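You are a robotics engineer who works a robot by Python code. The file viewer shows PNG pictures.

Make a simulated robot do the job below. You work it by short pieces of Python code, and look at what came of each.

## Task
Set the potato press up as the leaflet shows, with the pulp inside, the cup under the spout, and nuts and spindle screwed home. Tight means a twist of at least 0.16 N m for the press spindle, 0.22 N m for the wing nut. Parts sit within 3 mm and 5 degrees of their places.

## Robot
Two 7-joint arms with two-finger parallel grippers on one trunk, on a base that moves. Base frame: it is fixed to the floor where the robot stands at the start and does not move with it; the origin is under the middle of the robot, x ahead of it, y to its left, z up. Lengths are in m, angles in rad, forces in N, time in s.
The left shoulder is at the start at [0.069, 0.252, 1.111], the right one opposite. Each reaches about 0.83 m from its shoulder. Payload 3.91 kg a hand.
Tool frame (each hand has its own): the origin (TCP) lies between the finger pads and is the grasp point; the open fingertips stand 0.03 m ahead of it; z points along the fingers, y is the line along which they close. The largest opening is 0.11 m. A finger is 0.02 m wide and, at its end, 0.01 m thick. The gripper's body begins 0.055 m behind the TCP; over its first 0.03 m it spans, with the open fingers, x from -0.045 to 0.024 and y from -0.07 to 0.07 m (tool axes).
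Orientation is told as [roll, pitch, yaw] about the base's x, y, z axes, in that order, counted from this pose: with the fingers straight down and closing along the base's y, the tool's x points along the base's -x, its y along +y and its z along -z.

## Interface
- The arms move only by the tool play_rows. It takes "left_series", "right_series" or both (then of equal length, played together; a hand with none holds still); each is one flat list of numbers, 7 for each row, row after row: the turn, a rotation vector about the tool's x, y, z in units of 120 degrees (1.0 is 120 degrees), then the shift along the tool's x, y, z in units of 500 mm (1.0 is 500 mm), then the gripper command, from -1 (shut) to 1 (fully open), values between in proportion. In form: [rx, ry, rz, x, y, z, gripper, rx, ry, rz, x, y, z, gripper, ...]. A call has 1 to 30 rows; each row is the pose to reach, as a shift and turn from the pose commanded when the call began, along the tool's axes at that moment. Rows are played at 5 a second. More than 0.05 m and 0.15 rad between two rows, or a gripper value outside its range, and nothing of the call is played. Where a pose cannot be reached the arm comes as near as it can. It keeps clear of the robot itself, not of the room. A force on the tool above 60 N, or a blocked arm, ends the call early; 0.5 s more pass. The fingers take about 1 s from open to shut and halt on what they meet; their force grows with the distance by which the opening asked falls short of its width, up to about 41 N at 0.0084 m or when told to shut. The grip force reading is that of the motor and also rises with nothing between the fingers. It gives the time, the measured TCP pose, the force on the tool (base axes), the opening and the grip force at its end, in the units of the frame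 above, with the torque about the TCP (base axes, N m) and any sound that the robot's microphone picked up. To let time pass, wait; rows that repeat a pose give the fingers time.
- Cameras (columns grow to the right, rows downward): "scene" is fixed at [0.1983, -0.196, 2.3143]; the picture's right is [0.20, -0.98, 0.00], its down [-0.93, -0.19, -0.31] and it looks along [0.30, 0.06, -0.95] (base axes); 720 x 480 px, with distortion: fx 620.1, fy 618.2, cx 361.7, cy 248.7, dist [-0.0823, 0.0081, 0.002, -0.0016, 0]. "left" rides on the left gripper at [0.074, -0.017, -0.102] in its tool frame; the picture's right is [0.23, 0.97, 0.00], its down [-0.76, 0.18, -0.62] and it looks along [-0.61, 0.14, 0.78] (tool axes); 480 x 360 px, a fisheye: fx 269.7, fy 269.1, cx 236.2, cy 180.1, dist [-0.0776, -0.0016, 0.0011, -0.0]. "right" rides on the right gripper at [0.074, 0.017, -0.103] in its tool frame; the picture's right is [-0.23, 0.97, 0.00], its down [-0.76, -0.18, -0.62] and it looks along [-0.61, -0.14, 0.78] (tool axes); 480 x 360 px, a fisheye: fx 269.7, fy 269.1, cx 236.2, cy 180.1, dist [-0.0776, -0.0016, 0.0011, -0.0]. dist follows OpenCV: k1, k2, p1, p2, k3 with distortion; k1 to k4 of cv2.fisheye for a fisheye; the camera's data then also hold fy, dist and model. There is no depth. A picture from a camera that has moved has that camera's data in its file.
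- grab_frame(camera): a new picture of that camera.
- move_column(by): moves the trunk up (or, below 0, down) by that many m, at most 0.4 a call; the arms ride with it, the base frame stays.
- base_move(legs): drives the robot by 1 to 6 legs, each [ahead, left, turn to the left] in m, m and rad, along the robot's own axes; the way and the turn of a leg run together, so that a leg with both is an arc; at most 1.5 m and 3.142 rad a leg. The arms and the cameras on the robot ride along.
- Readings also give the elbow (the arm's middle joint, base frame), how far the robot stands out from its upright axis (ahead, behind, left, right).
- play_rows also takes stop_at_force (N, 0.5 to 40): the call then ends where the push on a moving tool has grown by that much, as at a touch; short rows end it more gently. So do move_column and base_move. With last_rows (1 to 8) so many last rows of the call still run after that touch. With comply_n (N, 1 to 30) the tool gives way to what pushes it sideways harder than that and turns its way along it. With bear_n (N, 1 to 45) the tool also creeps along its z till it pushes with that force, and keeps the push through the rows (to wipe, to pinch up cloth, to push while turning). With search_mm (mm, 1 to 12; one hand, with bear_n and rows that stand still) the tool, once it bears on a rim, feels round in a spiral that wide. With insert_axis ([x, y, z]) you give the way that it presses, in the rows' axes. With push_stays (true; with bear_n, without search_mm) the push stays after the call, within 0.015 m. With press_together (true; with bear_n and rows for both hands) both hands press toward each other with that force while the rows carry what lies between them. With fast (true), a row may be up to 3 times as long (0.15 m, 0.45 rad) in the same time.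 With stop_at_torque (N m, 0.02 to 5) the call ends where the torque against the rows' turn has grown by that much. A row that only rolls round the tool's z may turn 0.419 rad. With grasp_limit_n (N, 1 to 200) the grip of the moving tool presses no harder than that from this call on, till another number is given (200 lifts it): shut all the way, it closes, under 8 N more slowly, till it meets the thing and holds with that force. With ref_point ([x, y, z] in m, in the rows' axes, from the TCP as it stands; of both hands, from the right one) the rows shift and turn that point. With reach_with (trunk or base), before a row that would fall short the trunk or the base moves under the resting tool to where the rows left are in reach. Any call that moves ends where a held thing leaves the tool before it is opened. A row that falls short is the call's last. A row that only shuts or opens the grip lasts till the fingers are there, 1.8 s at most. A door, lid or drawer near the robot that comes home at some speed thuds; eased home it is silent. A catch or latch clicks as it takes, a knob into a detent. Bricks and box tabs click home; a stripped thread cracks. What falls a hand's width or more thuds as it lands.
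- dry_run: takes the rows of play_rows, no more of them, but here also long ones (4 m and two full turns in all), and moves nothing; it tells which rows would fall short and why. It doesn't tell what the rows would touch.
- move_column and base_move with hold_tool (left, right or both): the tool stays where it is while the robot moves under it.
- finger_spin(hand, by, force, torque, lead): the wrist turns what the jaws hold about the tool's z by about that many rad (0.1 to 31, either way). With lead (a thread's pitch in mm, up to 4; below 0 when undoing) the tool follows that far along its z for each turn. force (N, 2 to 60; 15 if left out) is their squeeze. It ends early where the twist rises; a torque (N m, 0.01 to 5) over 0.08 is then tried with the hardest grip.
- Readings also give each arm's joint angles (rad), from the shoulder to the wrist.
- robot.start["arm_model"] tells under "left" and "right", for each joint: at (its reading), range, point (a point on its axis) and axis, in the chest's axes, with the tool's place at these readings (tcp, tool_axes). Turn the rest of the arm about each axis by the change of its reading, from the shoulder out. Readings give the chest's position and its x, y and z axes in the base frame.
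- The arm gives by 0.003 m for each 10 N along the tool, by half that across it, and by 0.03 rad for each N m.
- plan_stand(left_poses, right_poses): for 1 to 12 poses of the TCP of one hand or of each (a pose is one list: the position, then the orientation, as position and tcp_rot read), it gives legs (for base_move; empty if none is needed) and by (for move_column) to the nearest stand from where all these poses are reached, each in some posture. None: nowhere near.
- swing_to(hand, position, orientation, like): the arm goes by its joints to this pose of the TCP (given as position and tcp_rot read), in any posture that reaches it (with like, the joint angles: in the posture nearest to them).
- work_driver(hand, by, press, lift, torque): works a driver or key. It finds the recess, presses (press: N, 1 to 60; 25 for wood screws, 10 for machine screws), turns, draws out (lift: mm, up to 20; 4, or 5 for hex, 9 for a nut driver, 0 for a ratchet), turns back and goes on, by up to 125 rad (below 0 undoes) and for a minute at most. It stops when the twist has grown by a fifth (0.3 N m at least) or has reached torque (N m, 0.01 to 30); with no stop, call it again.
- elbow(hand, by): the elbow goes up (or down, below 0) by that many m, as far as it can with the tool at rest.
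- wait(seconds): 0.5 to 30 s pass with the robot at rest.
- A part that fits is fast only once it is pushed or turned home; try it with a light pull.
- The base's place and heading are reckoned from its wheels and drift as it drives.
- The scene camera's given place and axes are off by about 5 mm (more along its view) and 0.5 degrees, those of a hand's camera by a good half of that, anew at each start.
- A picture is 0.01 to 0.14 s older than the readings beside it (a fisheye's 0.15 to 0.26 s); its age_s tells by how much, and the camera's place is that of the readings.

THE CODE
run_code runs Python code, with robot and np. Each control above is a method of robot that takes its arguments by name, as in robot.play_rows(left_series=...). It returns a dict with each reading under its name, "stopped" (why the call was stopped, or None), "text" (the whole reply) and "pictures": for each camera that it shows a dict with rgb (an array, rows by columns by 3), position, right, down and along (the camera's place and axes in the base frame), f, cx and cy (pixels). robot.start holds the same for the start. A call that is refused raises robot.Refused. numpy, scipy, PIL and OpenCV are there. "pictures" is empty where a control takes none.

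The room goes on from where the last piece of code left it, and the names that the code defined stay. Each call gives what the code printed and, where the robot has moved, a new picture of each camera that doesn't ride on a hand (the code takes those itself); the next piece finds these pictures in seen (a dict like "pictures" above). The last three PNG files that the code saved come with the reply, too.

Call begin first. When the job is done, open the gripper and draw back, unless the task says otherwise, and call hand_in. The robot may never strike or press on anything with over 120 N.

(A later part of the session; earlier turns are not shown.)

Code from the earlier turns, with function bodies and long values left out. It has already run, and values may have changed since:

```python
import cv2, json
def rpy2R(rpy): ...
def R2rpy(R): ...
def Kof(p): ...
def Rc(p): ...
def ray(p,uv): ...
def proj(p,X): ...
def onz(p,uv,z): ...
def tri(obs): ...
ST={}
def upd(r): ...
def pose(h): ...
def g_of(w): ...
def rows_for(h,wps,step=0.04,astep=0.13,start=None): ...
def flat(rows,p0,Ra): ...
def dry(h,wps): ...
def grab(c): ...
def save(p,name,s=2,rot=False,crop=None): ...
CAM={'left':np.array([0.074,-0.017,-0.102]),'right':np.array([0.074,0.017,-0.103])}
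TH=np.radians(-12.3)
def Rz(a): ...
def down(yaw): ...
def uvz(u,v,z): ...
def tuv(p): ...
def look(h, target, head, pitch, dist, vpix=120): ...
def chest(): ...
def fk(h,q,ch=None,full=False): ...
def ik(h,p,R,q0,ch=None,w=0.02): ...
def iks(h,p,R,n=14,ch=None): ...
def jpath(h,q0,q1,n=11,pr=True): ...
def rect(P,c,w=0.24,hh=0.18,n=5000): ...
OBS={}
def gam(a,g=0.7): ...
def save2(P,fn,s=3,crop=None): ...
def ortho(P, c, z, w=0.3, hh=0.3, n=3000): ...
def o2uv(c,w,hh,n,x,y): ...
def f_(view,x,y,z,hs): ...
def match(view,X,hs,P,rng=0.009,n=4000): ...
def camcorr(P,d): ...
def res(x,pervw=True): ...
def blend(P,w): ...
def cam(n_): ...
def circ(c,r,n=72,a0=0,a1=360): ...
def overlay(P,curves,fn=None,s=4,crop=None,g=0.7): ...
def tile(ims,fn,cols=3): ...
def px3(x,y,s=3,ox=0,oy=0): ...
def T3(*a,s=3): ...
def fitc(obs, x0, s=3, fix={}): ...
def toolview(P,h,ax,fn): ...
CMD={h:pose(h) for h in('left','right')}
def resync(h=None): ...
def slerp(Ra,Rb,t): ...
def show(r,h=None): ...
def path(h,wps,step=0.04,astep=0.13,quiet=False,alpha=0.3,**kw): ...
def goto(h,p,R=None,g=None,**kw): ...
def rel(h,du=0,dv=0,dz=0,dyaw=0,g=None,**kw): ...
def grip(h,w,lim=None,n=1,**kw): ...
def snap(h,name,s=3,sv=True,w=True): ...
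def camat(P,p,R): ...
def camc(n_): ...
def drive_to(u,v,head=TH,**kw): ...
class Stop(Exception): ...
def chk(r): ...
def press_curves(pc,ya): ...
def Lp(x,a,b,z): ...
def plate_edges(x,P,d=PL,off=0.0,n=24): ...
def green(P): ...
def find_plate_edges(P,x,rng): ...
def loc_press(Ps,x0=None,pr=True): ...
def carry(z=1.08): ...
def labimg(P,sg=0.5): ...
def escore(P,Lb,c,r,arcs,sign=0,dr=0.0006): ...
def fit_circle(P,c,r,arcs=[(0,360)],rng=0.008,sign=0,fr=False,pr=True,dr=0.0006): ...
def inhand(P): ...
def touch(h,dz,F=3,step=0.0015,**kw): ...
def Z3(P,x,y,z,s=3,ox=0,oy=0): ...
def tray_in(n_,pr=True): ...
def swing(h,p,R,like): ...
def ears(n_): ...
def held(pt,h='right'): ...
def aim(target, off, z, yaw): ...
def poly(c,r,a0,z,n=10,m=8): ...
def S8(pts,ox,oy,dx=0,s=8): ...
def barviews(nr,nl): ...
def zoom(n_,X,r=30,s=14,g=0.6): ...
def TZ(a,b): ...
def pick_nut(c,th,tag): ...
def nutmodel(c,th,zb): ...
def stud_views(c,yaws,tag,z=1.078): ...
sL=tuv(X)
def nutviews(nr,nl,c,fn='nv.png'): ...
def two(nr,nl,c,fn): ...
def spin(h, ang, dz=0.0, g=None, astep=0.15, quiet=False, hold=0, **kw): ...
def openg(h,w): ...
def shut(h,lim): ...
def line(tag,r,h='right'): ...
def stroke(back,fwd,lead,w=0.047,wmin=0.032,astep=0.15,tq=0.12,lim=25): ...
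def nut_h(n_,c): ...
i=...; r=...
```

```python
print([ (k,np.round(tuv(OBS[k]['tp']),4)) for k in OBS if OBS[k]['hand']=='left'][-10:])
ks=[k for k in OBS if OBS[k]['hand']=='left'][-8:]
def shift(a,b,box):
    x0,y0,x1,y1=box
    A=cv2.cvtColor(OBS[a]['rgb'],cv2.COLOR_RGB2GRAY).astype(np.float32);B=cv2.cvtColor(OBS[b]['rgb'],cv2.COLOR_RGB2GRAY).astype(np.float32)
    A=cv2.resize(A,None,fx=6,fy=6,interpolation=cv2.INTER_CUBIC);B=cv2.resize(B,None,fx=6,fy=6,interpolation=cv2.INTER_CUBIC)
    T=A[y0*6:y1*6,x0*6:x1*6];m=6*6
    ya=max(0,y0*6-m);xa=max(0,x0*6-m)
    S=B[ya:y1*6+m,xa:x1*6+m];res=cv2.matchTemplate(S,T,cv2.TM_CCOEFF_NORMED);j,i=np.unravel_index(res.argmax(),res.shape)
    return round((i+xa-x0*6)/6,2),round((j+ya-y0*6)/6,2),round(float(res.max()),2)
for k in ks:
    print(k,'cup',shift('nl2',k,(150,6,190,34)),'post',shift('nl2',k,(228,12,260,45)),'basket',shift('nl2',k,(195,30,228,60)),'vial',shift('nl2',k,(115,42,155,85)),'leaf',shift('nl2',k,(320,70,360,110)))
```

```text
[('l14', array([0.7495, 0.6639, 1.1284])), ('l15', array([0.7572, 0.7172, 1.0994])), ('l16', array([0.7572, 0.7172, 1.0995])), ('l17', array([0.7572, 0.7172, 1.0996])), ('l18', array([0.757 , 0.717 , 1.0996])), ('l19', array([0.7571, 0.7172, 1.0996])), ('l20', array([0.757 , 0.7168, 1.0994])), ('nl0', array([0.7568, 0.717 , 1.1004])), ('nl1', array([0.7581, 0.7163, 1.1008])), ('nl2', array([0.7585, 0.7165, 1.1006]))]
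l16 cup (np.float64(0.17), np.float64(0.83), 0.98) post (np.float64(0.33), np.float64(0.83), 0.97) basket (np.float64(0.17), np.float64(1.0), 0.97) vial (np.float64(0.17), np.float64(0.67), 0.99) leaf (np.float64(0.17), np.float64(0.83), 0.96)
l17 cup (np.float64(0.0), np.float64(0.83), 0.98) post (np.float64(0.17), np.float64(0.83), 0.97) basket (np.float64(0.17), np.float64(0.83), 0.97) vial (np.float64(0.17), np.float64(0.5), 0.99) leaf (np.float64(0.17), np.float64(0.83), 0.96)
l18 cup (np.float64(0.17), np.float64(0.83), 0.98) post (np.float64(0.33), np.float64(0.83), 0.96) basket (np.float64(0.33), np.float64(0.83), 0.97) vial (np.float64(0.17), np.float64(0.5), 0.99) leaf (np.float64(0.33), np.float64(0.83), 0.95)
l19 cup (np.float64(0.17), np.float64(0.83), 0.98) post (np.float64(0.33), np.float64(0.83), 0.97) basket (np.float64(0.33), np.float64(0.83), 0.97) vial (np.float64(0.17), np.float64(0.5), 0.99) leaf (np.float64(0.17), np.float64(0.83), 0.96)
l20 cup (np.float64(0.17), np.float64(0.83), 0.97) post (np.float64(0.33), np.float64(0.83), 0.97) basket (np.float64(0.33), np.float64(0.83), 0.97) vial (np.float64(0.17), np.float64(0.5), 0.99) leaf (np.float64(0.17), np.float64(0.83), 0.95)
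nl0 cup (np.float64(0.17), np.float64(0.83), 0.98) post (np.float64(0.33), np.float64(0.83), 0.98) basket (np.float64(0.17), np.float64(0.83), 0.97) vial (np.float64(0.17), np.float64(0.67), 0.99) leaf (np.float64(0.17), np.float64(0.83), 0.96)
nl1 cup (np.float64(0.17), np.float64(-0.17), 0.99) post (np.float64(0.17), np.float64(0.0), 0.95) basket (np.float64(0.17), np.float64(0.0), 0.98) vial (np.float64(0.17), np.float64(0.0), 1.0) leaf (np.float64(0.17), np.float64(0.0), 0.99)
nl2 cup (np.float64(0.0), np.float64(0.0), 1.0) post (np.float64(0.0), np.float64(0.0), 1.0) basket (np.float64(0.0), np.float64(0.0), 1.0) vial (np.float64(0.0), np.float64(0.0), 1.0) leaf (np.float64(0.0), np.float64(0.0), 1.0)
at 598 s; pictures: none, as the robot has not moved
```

```python
for i in range(16):
    r=spin('right',0.05,0.00001,astep=0.05,hold=2,quiet=True);line('t',r)
    if r['stopped'] or abs(r['right_torque'][2])>=0.30: break
```

```text
t z 1.0525 yaw -0.16 F [ 3.2  0.5 -0.4] Tz 0.13 op 0.035 gf 39.7 q6,7 [-1.848, 1.1] []
t z 1.0525 yaw -0.21 F [ 3.8  2.  -0.6] Tz 0.16 op 0.035 gf 39.5 q6,7 [-1.852, 1.148] []
t z 1.0525 yaw -0.26 F [0.2 0.  0.1] Tz 0.15 op 0.035 gf 39.8 q6,7 [-1.854, 1.196] []
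t z 1.0525 yaw -0.31 F [ 1.1 -0.5  0.5] Tz 0.18 op 0.035 gf 39.8 q6,7 [-1.831, 1.251] []
t z 1.0525 yaw -0.36 F [0.3 0.1 0.3] Tz 0.17 op 0.035 gf 40.0 q6,7 [-1.833, 1.304] []
t z 1.0525 yaw -0.41 F [ 0.2  0.7 -0.1] Tz 0.16 op 0.035 gf 40.1 q6,7 [-1.834, 1.347] []
t z 1.0525 yaw -0.46 F [-0.1 -0.   0.9] Tz 0.16 op 0.035 gf 40.2 q6,7 [-1.836, 1.396] []
t z 1.0525 yaw -0.51 F [0.3 0.5 0.2] Tz 0.17 op 0.035 gf 39.6 q6,7 [-1.838, 1.449] []
t z 1.0525 yaw -0.56 F [-0.1 -0.5  0.6] Tz 0.16 op 0.035 gf 40.0 q6,7 [-1.838, 1.497] []
t z 1.0525 yaw -0.61 F [-0.1 -0.2  0.3] Tz 0.16 op 0.035 gf 39.9 q6,7 [-1.84, 1.546] []
t z 1.0525 yaw -0.66 F [-2.1 -0.6 -1.2] Tz 0.1 op 0.035 gf 39.8 q6,7 [-1.841, 1.597] []
t z 1.0525 yaw -0.71 F [ 0.4  1.9 -1.1] Tz 0.12 op 0.035 gf 40.0 q6,7 [-1.845, 1.653] []
t z 1.0525 yaw -0.76 F [ 1.1  2.3 -2.6] Tz 0.22 op 0.035 gf 40.1 q6,7 [-1.847, 1.698] []
t z 1.0525 yaw -0.80 F [-1.9  0.6 -3.2] Tz 0.21 op 0.035 gf 39.8 q6,7 [-1.847, 1.744] []
t z 1.0525 yaw -0.86 F [-0.1  1.6 -3.6] Tz 0.25 op 0.035 gf 40.2 q6,7 [-1.848, 1.801] []
t z 1.0525 yaw -0.90 F [-2.5  0.6 -4.5] Tz 0.25 op 0.035 gf 39.7 q6,7 [-1.848, 1.847] []
at 610 s; pictures: scene
```

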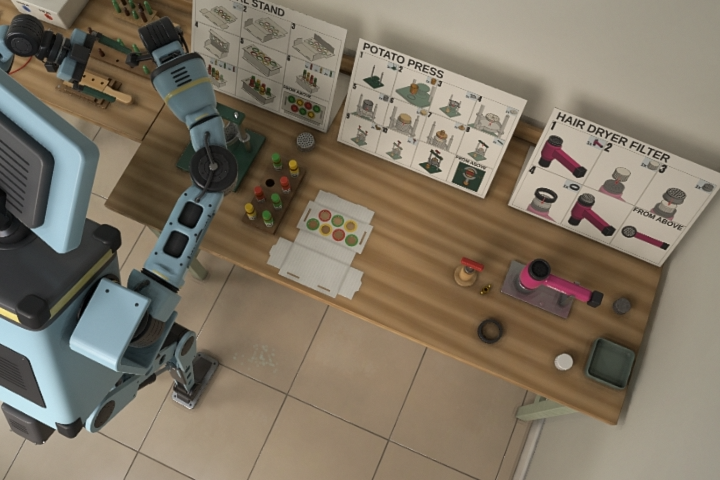

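```python
snap('right','nr3',sv=False);snap('left','nl3',sv=False)
def cmpl(a,k):
    print(k,'cup',np.array(shift(a,k,(150,6,190,34))),'post',np.array(shift(a,k,(228,12,260,45))),'basket',np.array(shift(a,k,(195,30,228,60))),'vial',np.array(shift(a,k,(115,42,155,85))),'leaf',np.array(shift(a,k,(320,70,360,110))))
cmpl('nl2','nl3')
two('nr3','nl3',sL,'b.png')
tile([cv2.resize(gam(OBS[n]['rgb'],0.6),None,fx=2,fy=2,interpolation=cv2.INTER_CUBIC) for n in ['nr3','nl3']],'a.png',2)
print(nut_h('nl3',sL))
```

```text
nl3 cup [0. 0. 1.] post [0. 0. 1.] basket [0. 0. 1.] vial [0. 0. 1.] leaf [0. 0. 1.]
(np.float64(1.0169), np.float64(1.0319))
at 611 s; pictures: scene, b.png, a.png
```

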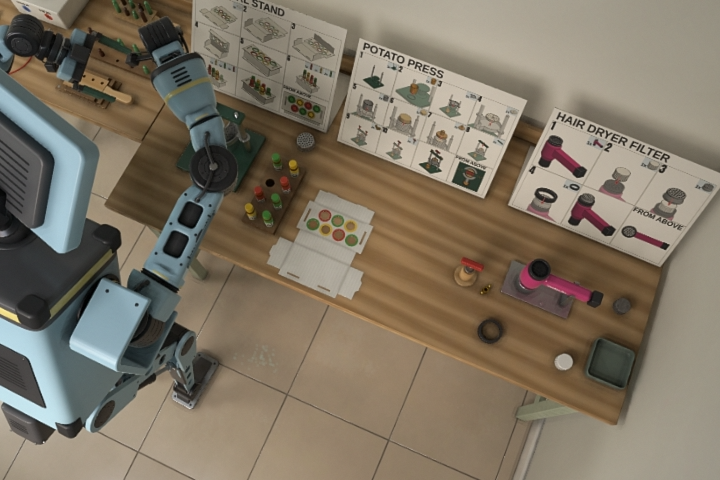

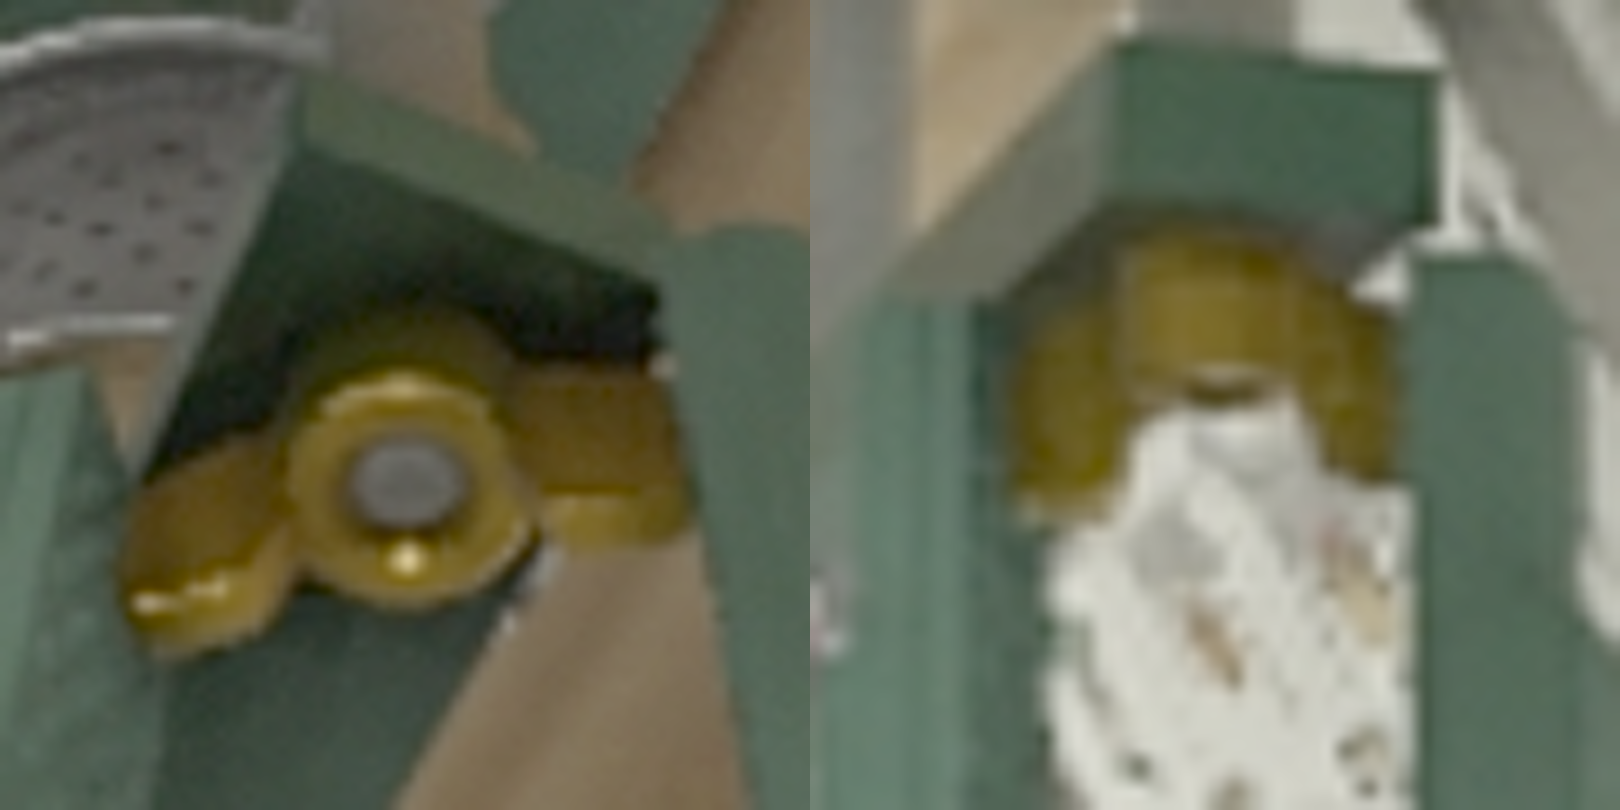

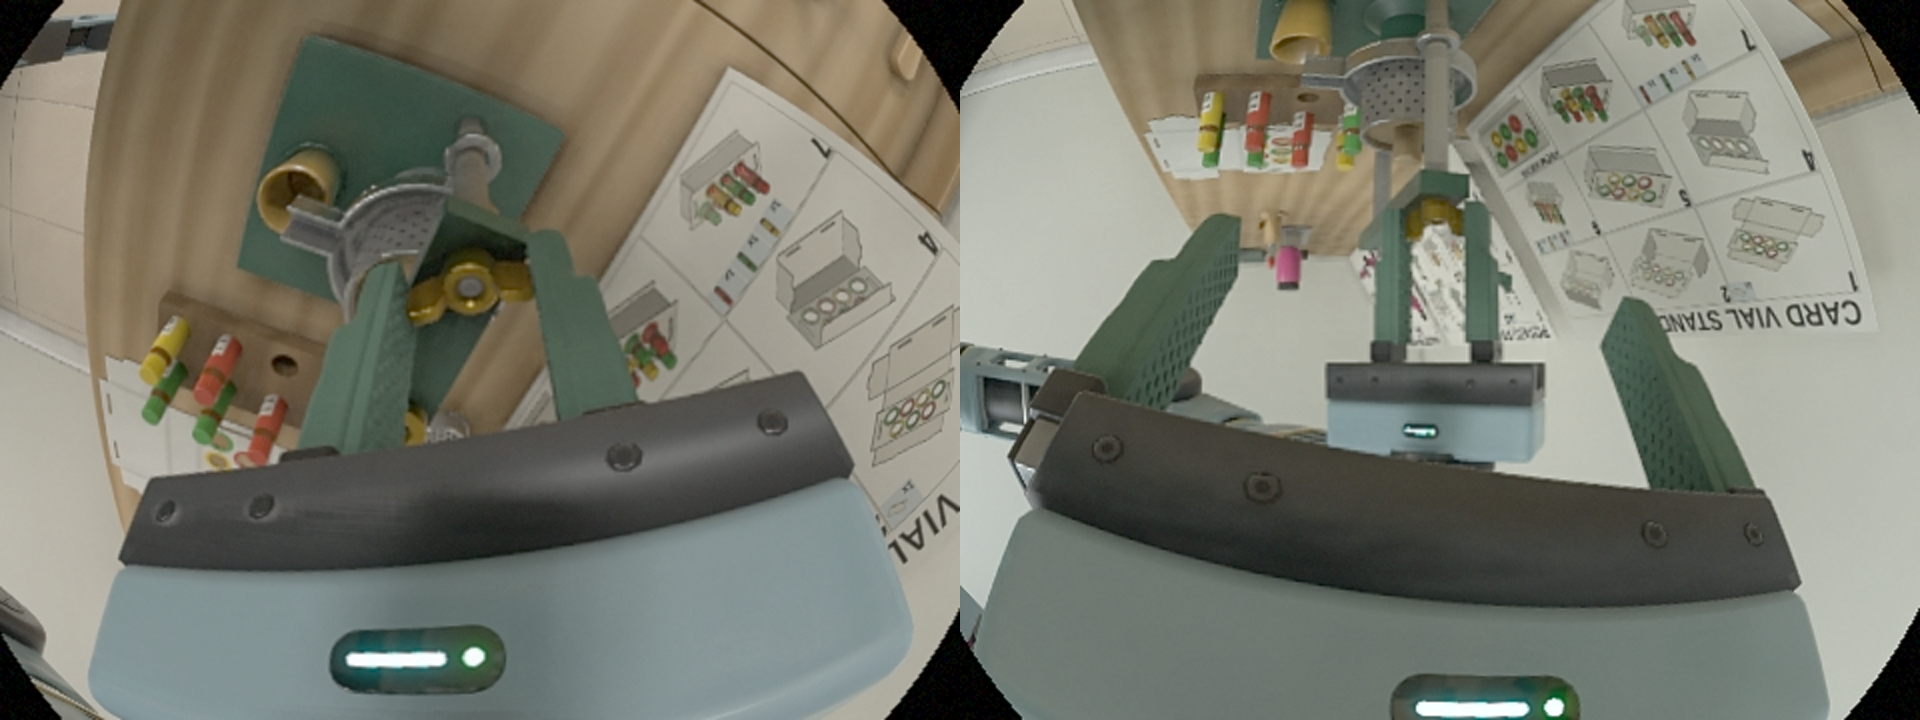

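```python
for i in range(12):
    r=spin('right',0.04,0.00002,astep=0.04,hold=2,quiet=True);line('t',r)
    if r['stopped'] or abs(r['right_torque'][2])>=0.33: break
```

```text
t z 1.0525 yaw -0.95 F [-1.7  0.2 -0.7] Tz 0.2 op 0.035 gf 40.0 q6,7 [-1.85, 1.887] []
t z 1.0525 yaw -0.99 F [-0.9 -3.3 -0.1] Tz 0.2 op 0.035 gf 40.1 q6,7 [-1.852, 1.927] []
t z 1.0525 yaw -1.03 F [-0.1 -2.8  0.9] Tz 0.21 op 0.035 gf 40.1 q6,7 [-1.854, 1.965] []
t z 1.0525 yaw -1.06 F [ 0.1 -2.4 -0.8] Tz 0.19 op 0.035 gf 39.5 q6,7 [-1.854, 2.004] []
t z 1.0525 yaw -1.11 F [-0.6 -2.5 -2.4] Tz 0.41 op 0.035 gf 39.6 q6,7 [-1.855, 2.046] []
at 615 s; pictures: scene
```

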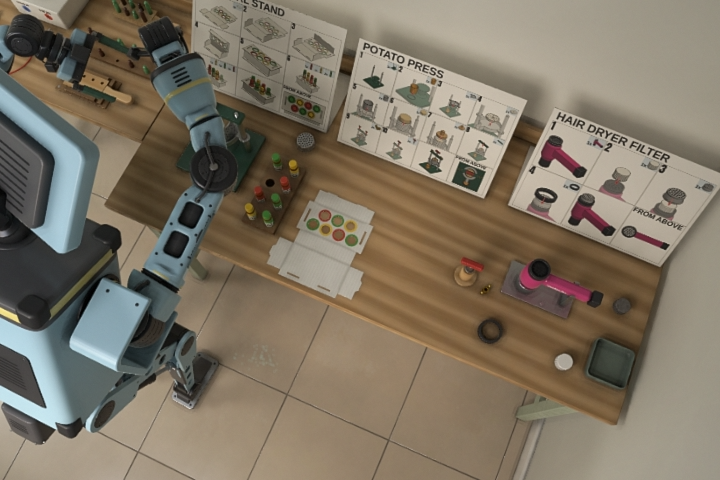

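```python
for i in range(4):
    r=upd(robot.wait(seconds=0.5));line('w',r)
print(r['text'])
snap('left','nl4',sv=False);cmpl('nl2','nl4')
```

```text
w z 1.0525 yaw -1.11 F [ 0.1 -4.1 -1.3] Tz 0.15 op 0.035 gf 40.1 q6,7 [-1.855, 2.053] []
w z 1.0525 yaw -1.11 F [-1.5 -2.6 -1.7] Tz 0.15 op 0.035 gf 39.6 q6,7 [-1.855, 2.054] []
w z 1.0525 yaw -1.12 F [-0.6 -2.  -2.2] Tz 0.1 op 0.035 gf 39.8 q6,7 [-1.855, 2.054] []
w z 1.0525 yaw -1.12 F [-0.6 -1.8 -2.4] Tz 0.12 op 0.035 gf 39.4 q6,7 [-1.855, 2.054] []
time_s: 616.8
left_position: [0.8922, 0.539, 1.1012]
left_tcp_rot: [0.282, -0.875, -1.827]
left_contact_force: [0.3, -0.1, 0.1]
left_mean force: [0.17, -0.27, 0.26]
left_torque: [-0.02, 0.01, -0.06]
left_opening: 0.1099
left_grasp_force: 0.1
left_joint angles: [2.094, 0.848, -1.365, 1.796, 1.951, -0.934, -0.599]
left_elbow: [0.7334, 0.9506, 1.1461]
right_position: [0.9119, 0.3785, 1.0525]
right_tcp_rot: [-0.003, -0.003, -1.33]
right_contact_force: [-1.0, -1.6, -2.4]
right_mean force: [-1.69, -2.21, -2.28]
right_torque: [-0.01, -0.06, 0.12]
right_opening: 0.035
right_grasp_force: 39.4
right_joint angles: [2.115, 0.106, -1.288, 1.04, 1.477, -1.855, 2.054]
right_elbow: [0.6682, 0.2045, 1.1572]
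trunk travel left (down, up): [-0.396, 0.118]
robot x, y, heading: [0.3383, 0.5416, -0.205]
stands out: [0.66, 0.293, 0.555, 0.336]
chest position: [0.3804, 0.5291, 1.1384]
chest axes: [[0.869, -0.1787, -0.4614], [0.2016, 0.9795, 0.0003], [0.4519, -0.0933, 0.8872]]
nl4 cup [0.   0.   0.99] post [0.   0.   0.99] basket [0.   0.   0.99] vial [0. 0. 1.] leaf [0.17 0.   1.  ]
at 617 s; pictures: scene
```

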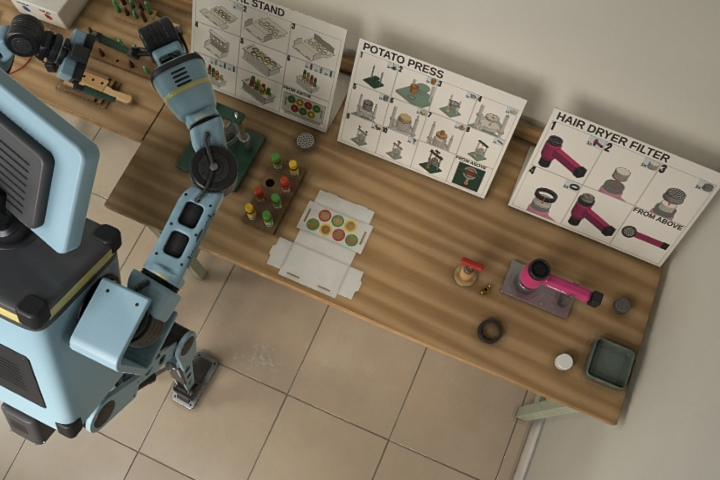

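```python
openg('right',0.047);r=shut('right',40);line('regrip',r)
r=upd(robot.wait(seconds=0.5));line('w',r)
r=spin('right',0.24,0.00005,astep=0.012,stop_at_torque=0.25);line('probe',r)
for i in range(2):
    r=upd(robot.wait(seconds=0.5));line('w',r)
```

```text
regrip z 1.0531 yaw -1.12 F [ 0.3 -0.3  0.5] Tz 0.02 op 0.0348 gf 41.1 q6,7 [-1.857, 2.054] []
w z 1.0531 yaw -1.12 F [ 0.6 -0.2  0. ] Tz 0.0 op 0.0348 gf 41.1 q6,7 [-1.857, 2.054] []
right uvz [0.8103 0.5651 1.0531] rp [-0.002 -0.004] yaw-TH -1.119 F [-0.   0.1  0.7] T [ 0.04  0.05 -0.05] op 0.0348 gf 41.0 q [2.117, 0.105, -1.286, 1.037, 1.477, -1.857, 2.059]
  t 621.0 stopped stopped in row 3 (right hand): the torque grew by the amount asked; the commanded pose is now the measured one ["right joints allow a turn about the tool's z of: [0.873, -5.061]", 'stopped in row 3 (right hand): the torque grew by the amount asked; the commanded pose is now the measured one']
probe z 1.0531 yaw -1.12 F [-0.   0.1  0.7] Tz -0.05 op 0.0348 gf 41.0 q6,7 [-1.857, 2.059] []
w z 1.0531 yaw -1.12 F [-0.1 -0.3 -0.1] Tz -0.07 op 0.0348 gf 41.2 q6,7 [-1.857, 2.059] []
w z 1.0531 yaw -1.12 F [-0.2  1.1 -0.5] Tz -0.02 op 0.0348 gf 40.6 q6,7 [-1.857, 2.059] []
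at 622 s; pictures: scene
```

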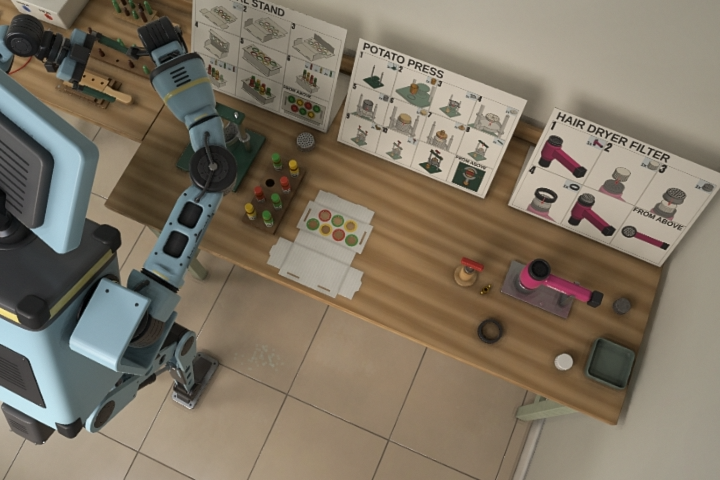

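```python
r=spin('right',0.15,0.00003,astep=0.01,stop_at_torque=0.38);line('probe',r)
for i in range(2):
    r=upd(robot.wait(seconds=0.5));line('w',r)
snap('left','nl5',sv=False);cmpl('nl2','nl5')
```

```text
right uvz [0.8103 0.5651 1.0531] rp [-0.001 -0.004] yaw-TH -1.141 F [ 1.5 -0.6 -0.2] T [ 0.06  0.01 -0.02] op 0.0348 gf 41.2 q [2.15, 0.112, -1.351, 1.037, 1.536, -1.824, 2.084]
  t 623.3 stopped stopped in row 4 (right hand): the torque grew by the amount asked; the commanded pose is now the measured one ["right joints allow a turn about the tool's z of: [0.873, -5.061]", 'stopped in row 4 (right hand): the torque grew by the amount asked; the commanded pose is now the measured one']
probe z 1.0531 yaw -1.14 F [ 1.5 -0.6 -0.2] Tz -0.02 op 0.0348 gf 41.2 q6,7 [-1.824, 2.084] []
w z 1.0531 yaw -1.14 F [0.5 0.2 0.3] Tz -0.05 op 0.0348 gf 41.0 q6,7 [-1.824, 2.084] []
w z 1.0531 yaw -1.14 F [ 0.8  0.8 -0.6] Tz -0.07 op 0.0348 gf 40.4 q6,7 [-1.824, 2.084] []
nl5 cup [ 0.17 -0.17  0.99] post [0.17 0.   0.95] basket [0.17 0.   0.98] vial [0.17 0.   1.  ] leaf [0.17 0.   0.99]
at 625 s; pictures: scene
```

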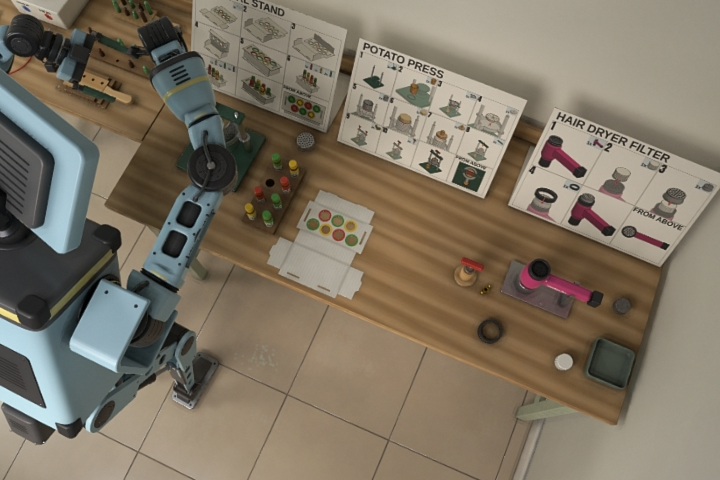

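```python
openg('right',0.052)
chk(rel('right',dz=0.05,step=0.015,quiet=True))
p,R=look('left',uvz(sL[0],sL[1],1.02),TH-1.45,np.radians(2),0.25,110)
print(tuv(p), tuv(p+R[:,2]*0.03), tuv(p+R@CAM['left']), [tuv(p+R@np.array([0,s*0.06,0.03])) for s in (1,-1)])
print(dry('left',[(p,R)]))
```

```text
[0.7951 0.6879 1.0524] [0.7984 0.661  1.0394] [0.7807 0.8118 1.0287] [array([0.8571, 0.6622, 1.0517]), array([0.7397, 0.6598, 1.0271])]
every row is in reach
{'stopped': None, 'text': 'every row is in reach', 'every row is in reach': '', 'pictures': {}}
at 627 s; pictures: scene
```

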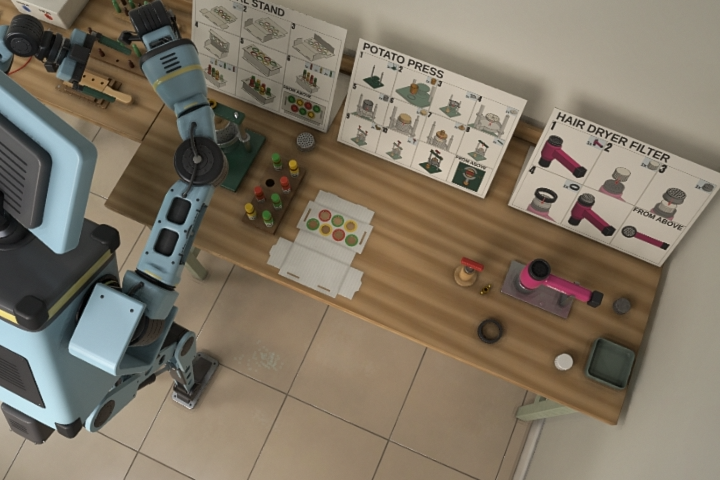

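```python
LSIDE=(CMD['left'][0].copy(),CMD['left'][1].copy())
chk(goto('left',p,R,step=0.015))
P=snap('left','ls0',sv=False)
m_=np.round(proj(cam('ls0'),uvz(sL[0],sL[1],1.02))).astype(int)
tile([cv2.resize(gam(P['rgb'],0.6),None,fx=2,fy=2,interpolation=cv2.INTER_CUBIC),cv2.resize(gam(P['rgb'],0.55)[m_[1]-30:m_[1]+30,m_[0]-35:m_[0]+35],None,fx=12,fy=12,interpolation=cv2.INTER_CUBIC)],'a.png',2)
```

```text
left uvz [0.7952 0.6861 1.0535] rp [ 0.44  -1.064] yaw-TH -1.943 F [-0.1  0.1 -0.1] T [-0.02  0.01  0.02] op 0.1099 gf 0.1 q [1.822, 0.702, -1.222, 1.539, 2.169, -0.922, -1.107]
  t 628.2 stopped None ["left joints allow a turn about the tool's z of: [1.92, -4.538]"]
at 629 s; pictures: scene, a.png
```

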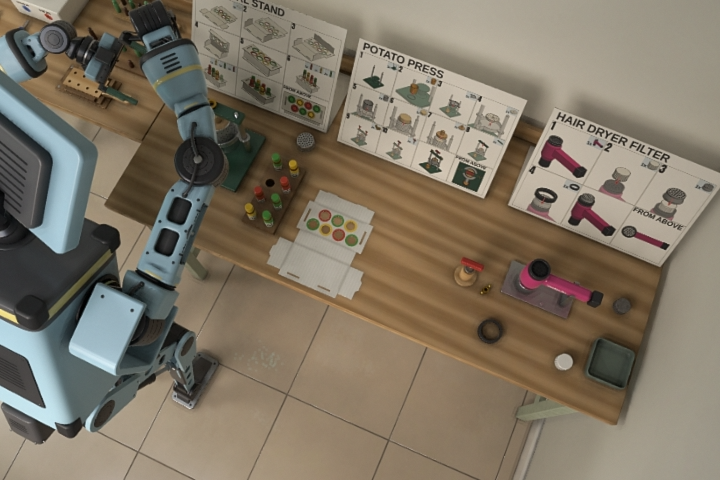

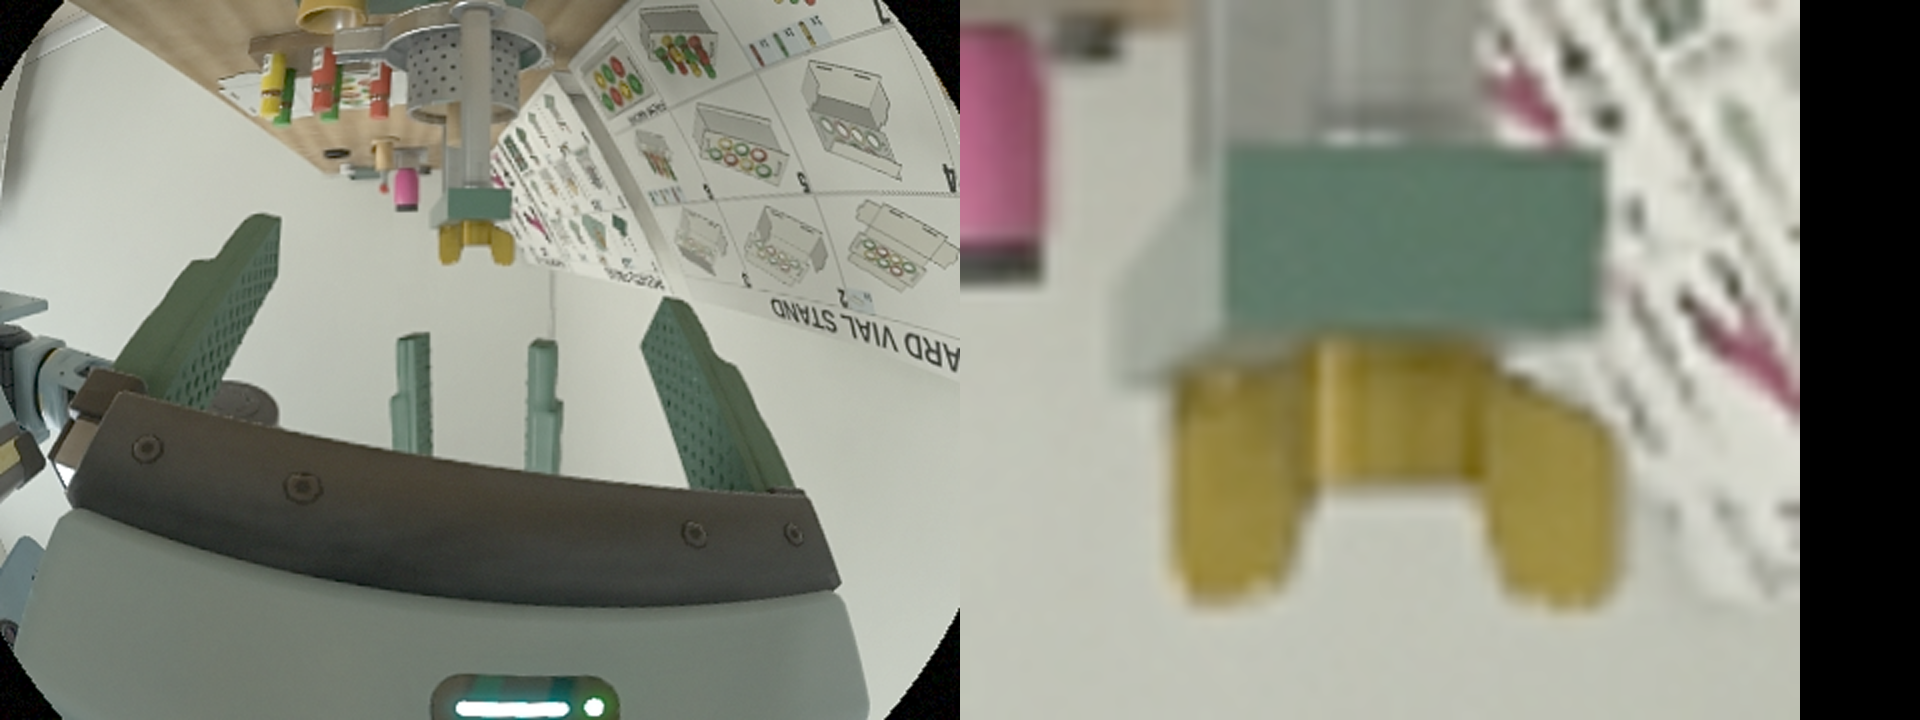

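```python
p,R=LSIDE
LUP=(p+uvz(-0.02,0.0,0.06),R)
print(tuv(LUP[0]),tuv(LUP[0]+R@CAM['left']),[tuv(LUP[0]+R@np.array([0,s*0.06,0.03])) for s in (1,-1)])
chk(goto('left',LUP[0],LUP[1],step=0.02))
chk(goto('right',carry(1.10),down(TH+1.57),step=0.03))
```

```text
[0.7382 0.7186 1.1598] [0.6989 0.8393 1.1627] [array([0.8037, 0.7066, 1.1522]), array([0.6876, 0.6856, 1.1307])]
left uvz [0.7374 0.7165 1.161 ] rp [ 0.29  -0.879] yaw-TH -1.613 F [-0.3  0.1  0.1] T [-0.02 -0.    0.01] op 0.1099 gf 0.0 q [2.187, 0.853, -1.306, 1.815, 1.993, -1.019, -0.513]
  t 630.5 stopped None ["left joints allow a turn about the tool's z of: [2.443, -4.014]"]
right uvz [0.6152 0.411  1.101 ] rp [ 0.    -0.003] yaw-TH 1.575 F [-0.3  0.1  0. ] T [-0.01 -0.02 -0.01] op 0.0517 gf 0.0 q [2.03, 0.735, -1.037, 2.073, 1.838, -2.03, -0.162]
  t 635.1 stopped None ["right joints allow a turn about the tool's z of: [3.316, -2.793]"]
at 635 s; pictures: scene
```

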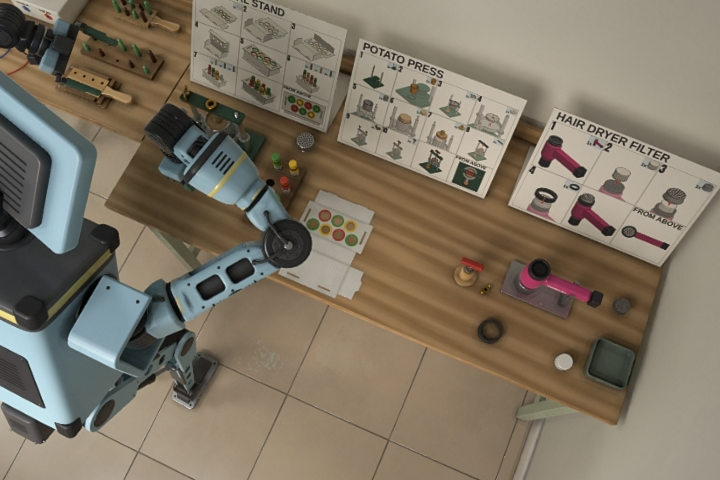

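```python
chk(drive_to(0.18,0.08))
cN=(0.712,-0.2886)
for th in (1.57,):
    print(dry('right',[(uvz(cN[0],cN[1],1.02),down(TH+th)),(uvz(cN[0],cN[1],0.853),down(TH+th))])['text'])
    print(dry('right',[(uvz(cN[0],cN[1],1.02),down(TH-th)),(uvz(cN[0],cN[1],0.853),down(TH-th))])['text'])
```

```text
left uvz [0.7011 0.1891 1.1611] rp [ 0.287 -0.883] yaw-TH -1.618 F [ 0.3 -0.1  0.2] T [ 0.04 -0.   -0.01] op 0.1099 gf 0.0 q [2.18, 0.853, -1.307, 1.817, 1.993, -1.016, -0.517]
right uvz [ 0.5792 -0.1158  1.1011] rp [0. 0.] yaw-TH 1.566 F [-0.5  0.2  0.9] T [ 0.01 -0.02  0.03] op 0.0517 gf 0.1 q [2.073, 0.744, -1.073, 2.07, 1.857, -2.009, -0.162]
  t 640.3 stopped None []
base [0.1741 0.0717 0.    ] 0.008675497995302567 [0.599, 0.293, 0.558, 0.533] [0.2317, 0.024, 1.1399]
every row is in reach
every row is in reach
every row is in reach
every row is in reach
at 640 s; pictures: scene
```

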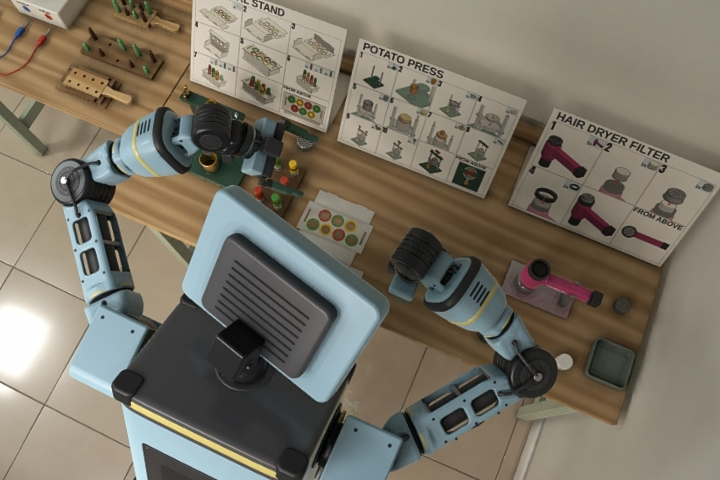

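```python
chk(goto('right',uvz(0.66,-0.27,1.06),down(TH+0.0),step=0.03,quiet=True))
chk(goto('right',uvz(0.70,-0.29,1.03),down(TH+0.0),step=0.03))
snap('right','m0',s=3)
chk(goto('right',uvz(0.712,-0.30,1.03),down(TH-1.57),step=0.03))
snap('right','m1',s=3)
```

```text
right uvz [ 0.6997 -0.2884  1.0301] rp [0.001 0.007] yaw-TH 0.004 F [-0.4  0.7 -0.2] T [ 0.    0.   -0.01] op 0.0517 gf 0.1 q [2.037, 1.005, -1.292, 1.639, 1.588, -1.845, 0.641]
  t 644.3 stopped None ["right joints allow a turn about the tool's z of: [2.269, -3.491]"]
right uvz [ 0.7137 -0.3008  1.0304] rp [-0.001 -0.003] yaw-TH -1.569 F [0.4 0.3 0.1] T [-0.    0.01 -0.01] op 0.0517 gf 0.0 q [2.058, 0.997, -1.325, 1.574, 1.578, -1.829, 2.161]
  t 647.8 stopped None ["right joints allow a turn about the tool's z of: [0.698, -5.061]"]
at 648 s; pictures: scene, m0.png, m1.png
```

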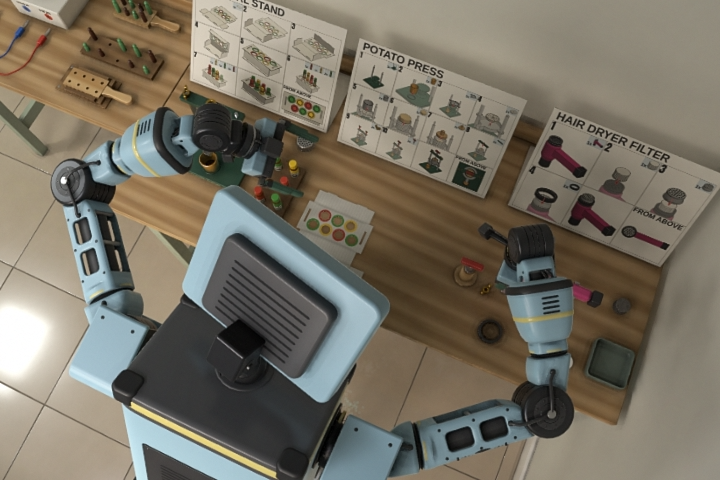

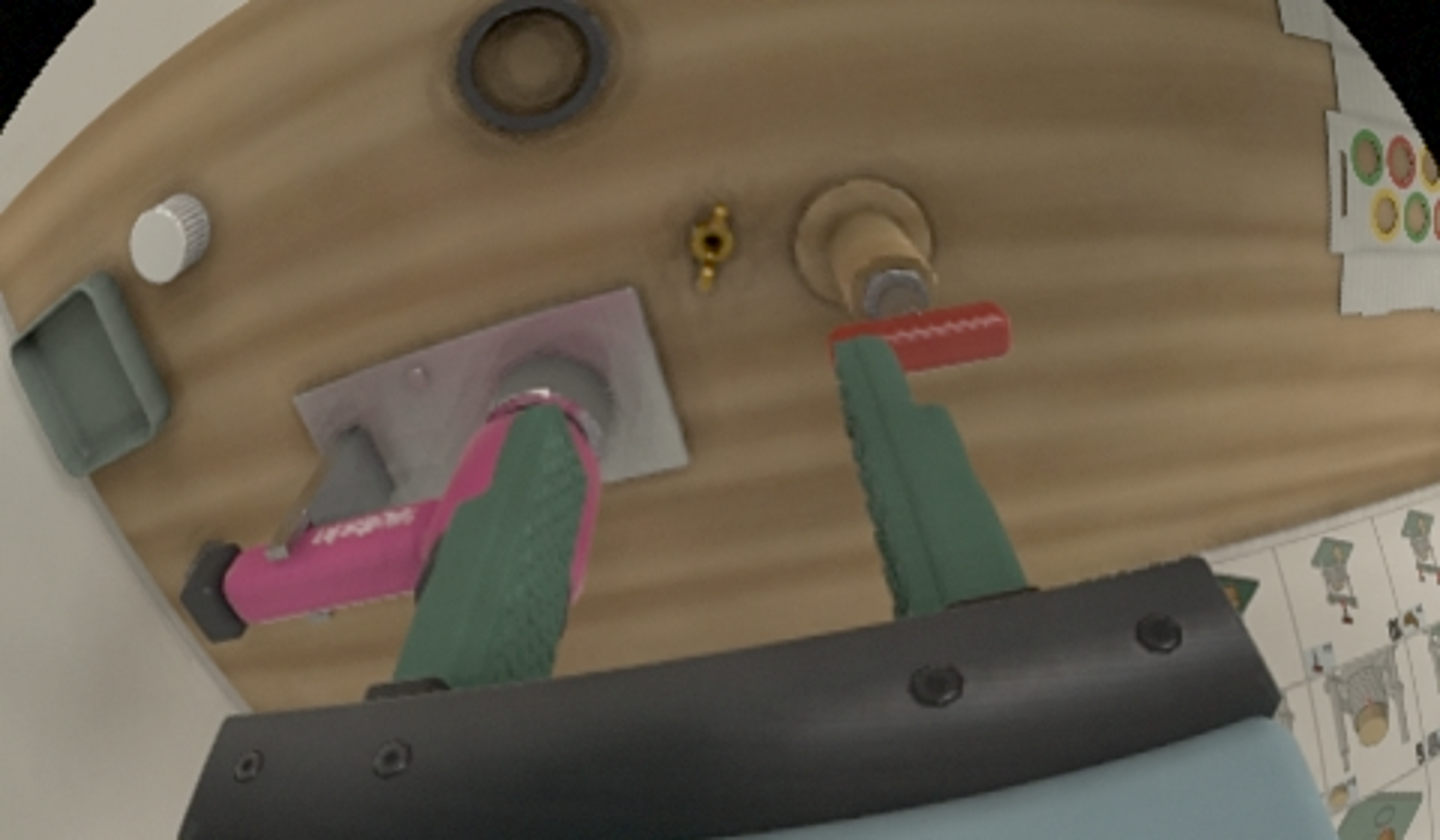

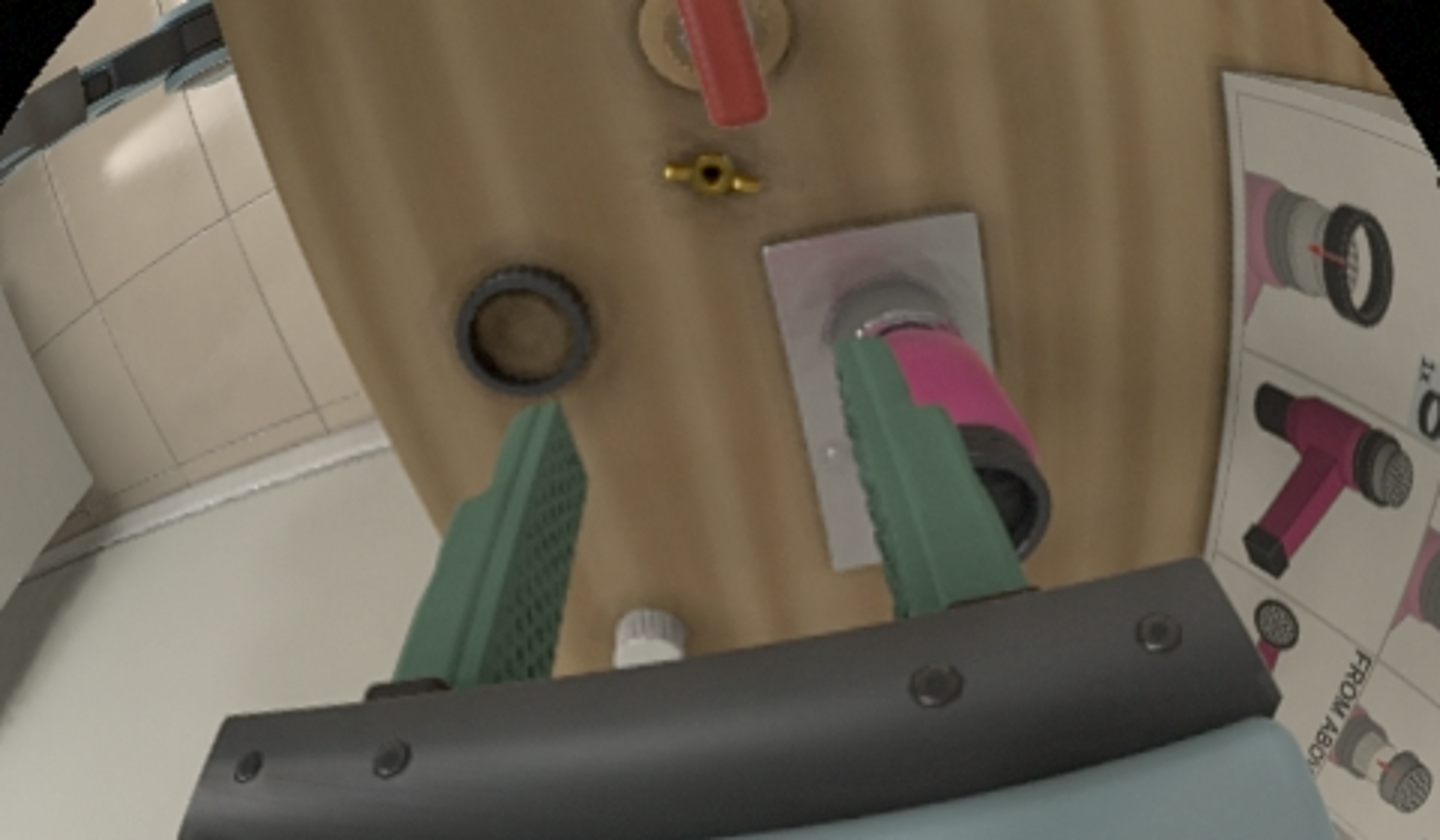

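```python
A=cam('m0');B=cam('m1')
print('nut',Z3(A,712,241,0.829),Z3(B,712,173,0.829))
print('wings',Z3(A,722,212,0.837),Z3(A,706,284,0.837),Z3(B,670,173,0.837),Z3(B,752,186,0.837))
print('handle end',Z3(B,740,124,0.92),Z3(A,832,352,0.92),Z3(A,1010,328,0.92))
print('holder',Z3(A,865,243,0.826),Z3(B,715,28,0.826))
print('dryer foot',Z3(A,550,400,0.83),Z3(B,892,325,0.83), 'top',Z3(B,985,500,0.95))
print('plate',Z3(B,765,248,0.826),Z3(B,975,213,0.826))
```

```text
nut [ 0.7169 -0.2896  0.829 ] [ 0.7182 -0.2894  0.829 ]
wings [ 0.7037 -0.2827  0.837 ] [ 0.7317 -0.2955  0.837 ] [ 0.7035 -0.284   0.837 ] [ 0.7318 -0.2961  0.837 ]
handle end [ 0.7326 -0.2575  0.92  ] [ 0.7308 -0.2572  0.92  ] [ 0.7324 -0.2011  0.92  ]
holder [ 0.7308 -0.23    0.826 ] [ 0.7331 -0.231   0.826 ]
dryer foot [ 0.7698 -0.374   0.83  ] [ 0.7764 -0.3685  0.83  ] top [ 0.7808 -0.3728  0.95  ]
plate [ 0.7312 -0.326   0.826 ] [ 0.8194 -0.325   0.826 ]
at 648 s; pictures: none, as the robot has not moved
```

```python
cN=np.array([0.7175,-0.2895]);th=-1.60
chk(goto('right',uvz(cN[0],cN[1]-0.001,0.96),down(TH+th),g=g_of(0.048),step=0.02,quiet=True))
chk(goto('right',uvz(cN[0],cN[1]-0.001,0.915),down(TH+th),step=0.008,stop_at_force=3))
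snap('right','m2',s=3)
p,R=look('left',uvz(0.73,-0.29,0.92),TH-1.45,np.radians(25),0.55,120);print(tuv(p))
```

```text
right uvz [ 0.717  -0.2905  0.9152] rp [0.005 0.002] yaw-TH -1.598 F [ 0.2 -0.8 -0.2] T [-0.01 -0.01  0.02] op 0.048 gf 0.1 q [1.841, 0.995, -1.363, 1.604, 1.459, -1.604, 2.203]
  t 651.7 stopped None ["right joints allow a turn about the tool's z of: [0.698, -5.061]"]
[0.6841 0.0827 1.1209]
at 652 s; pictures: scene, m2.png
```

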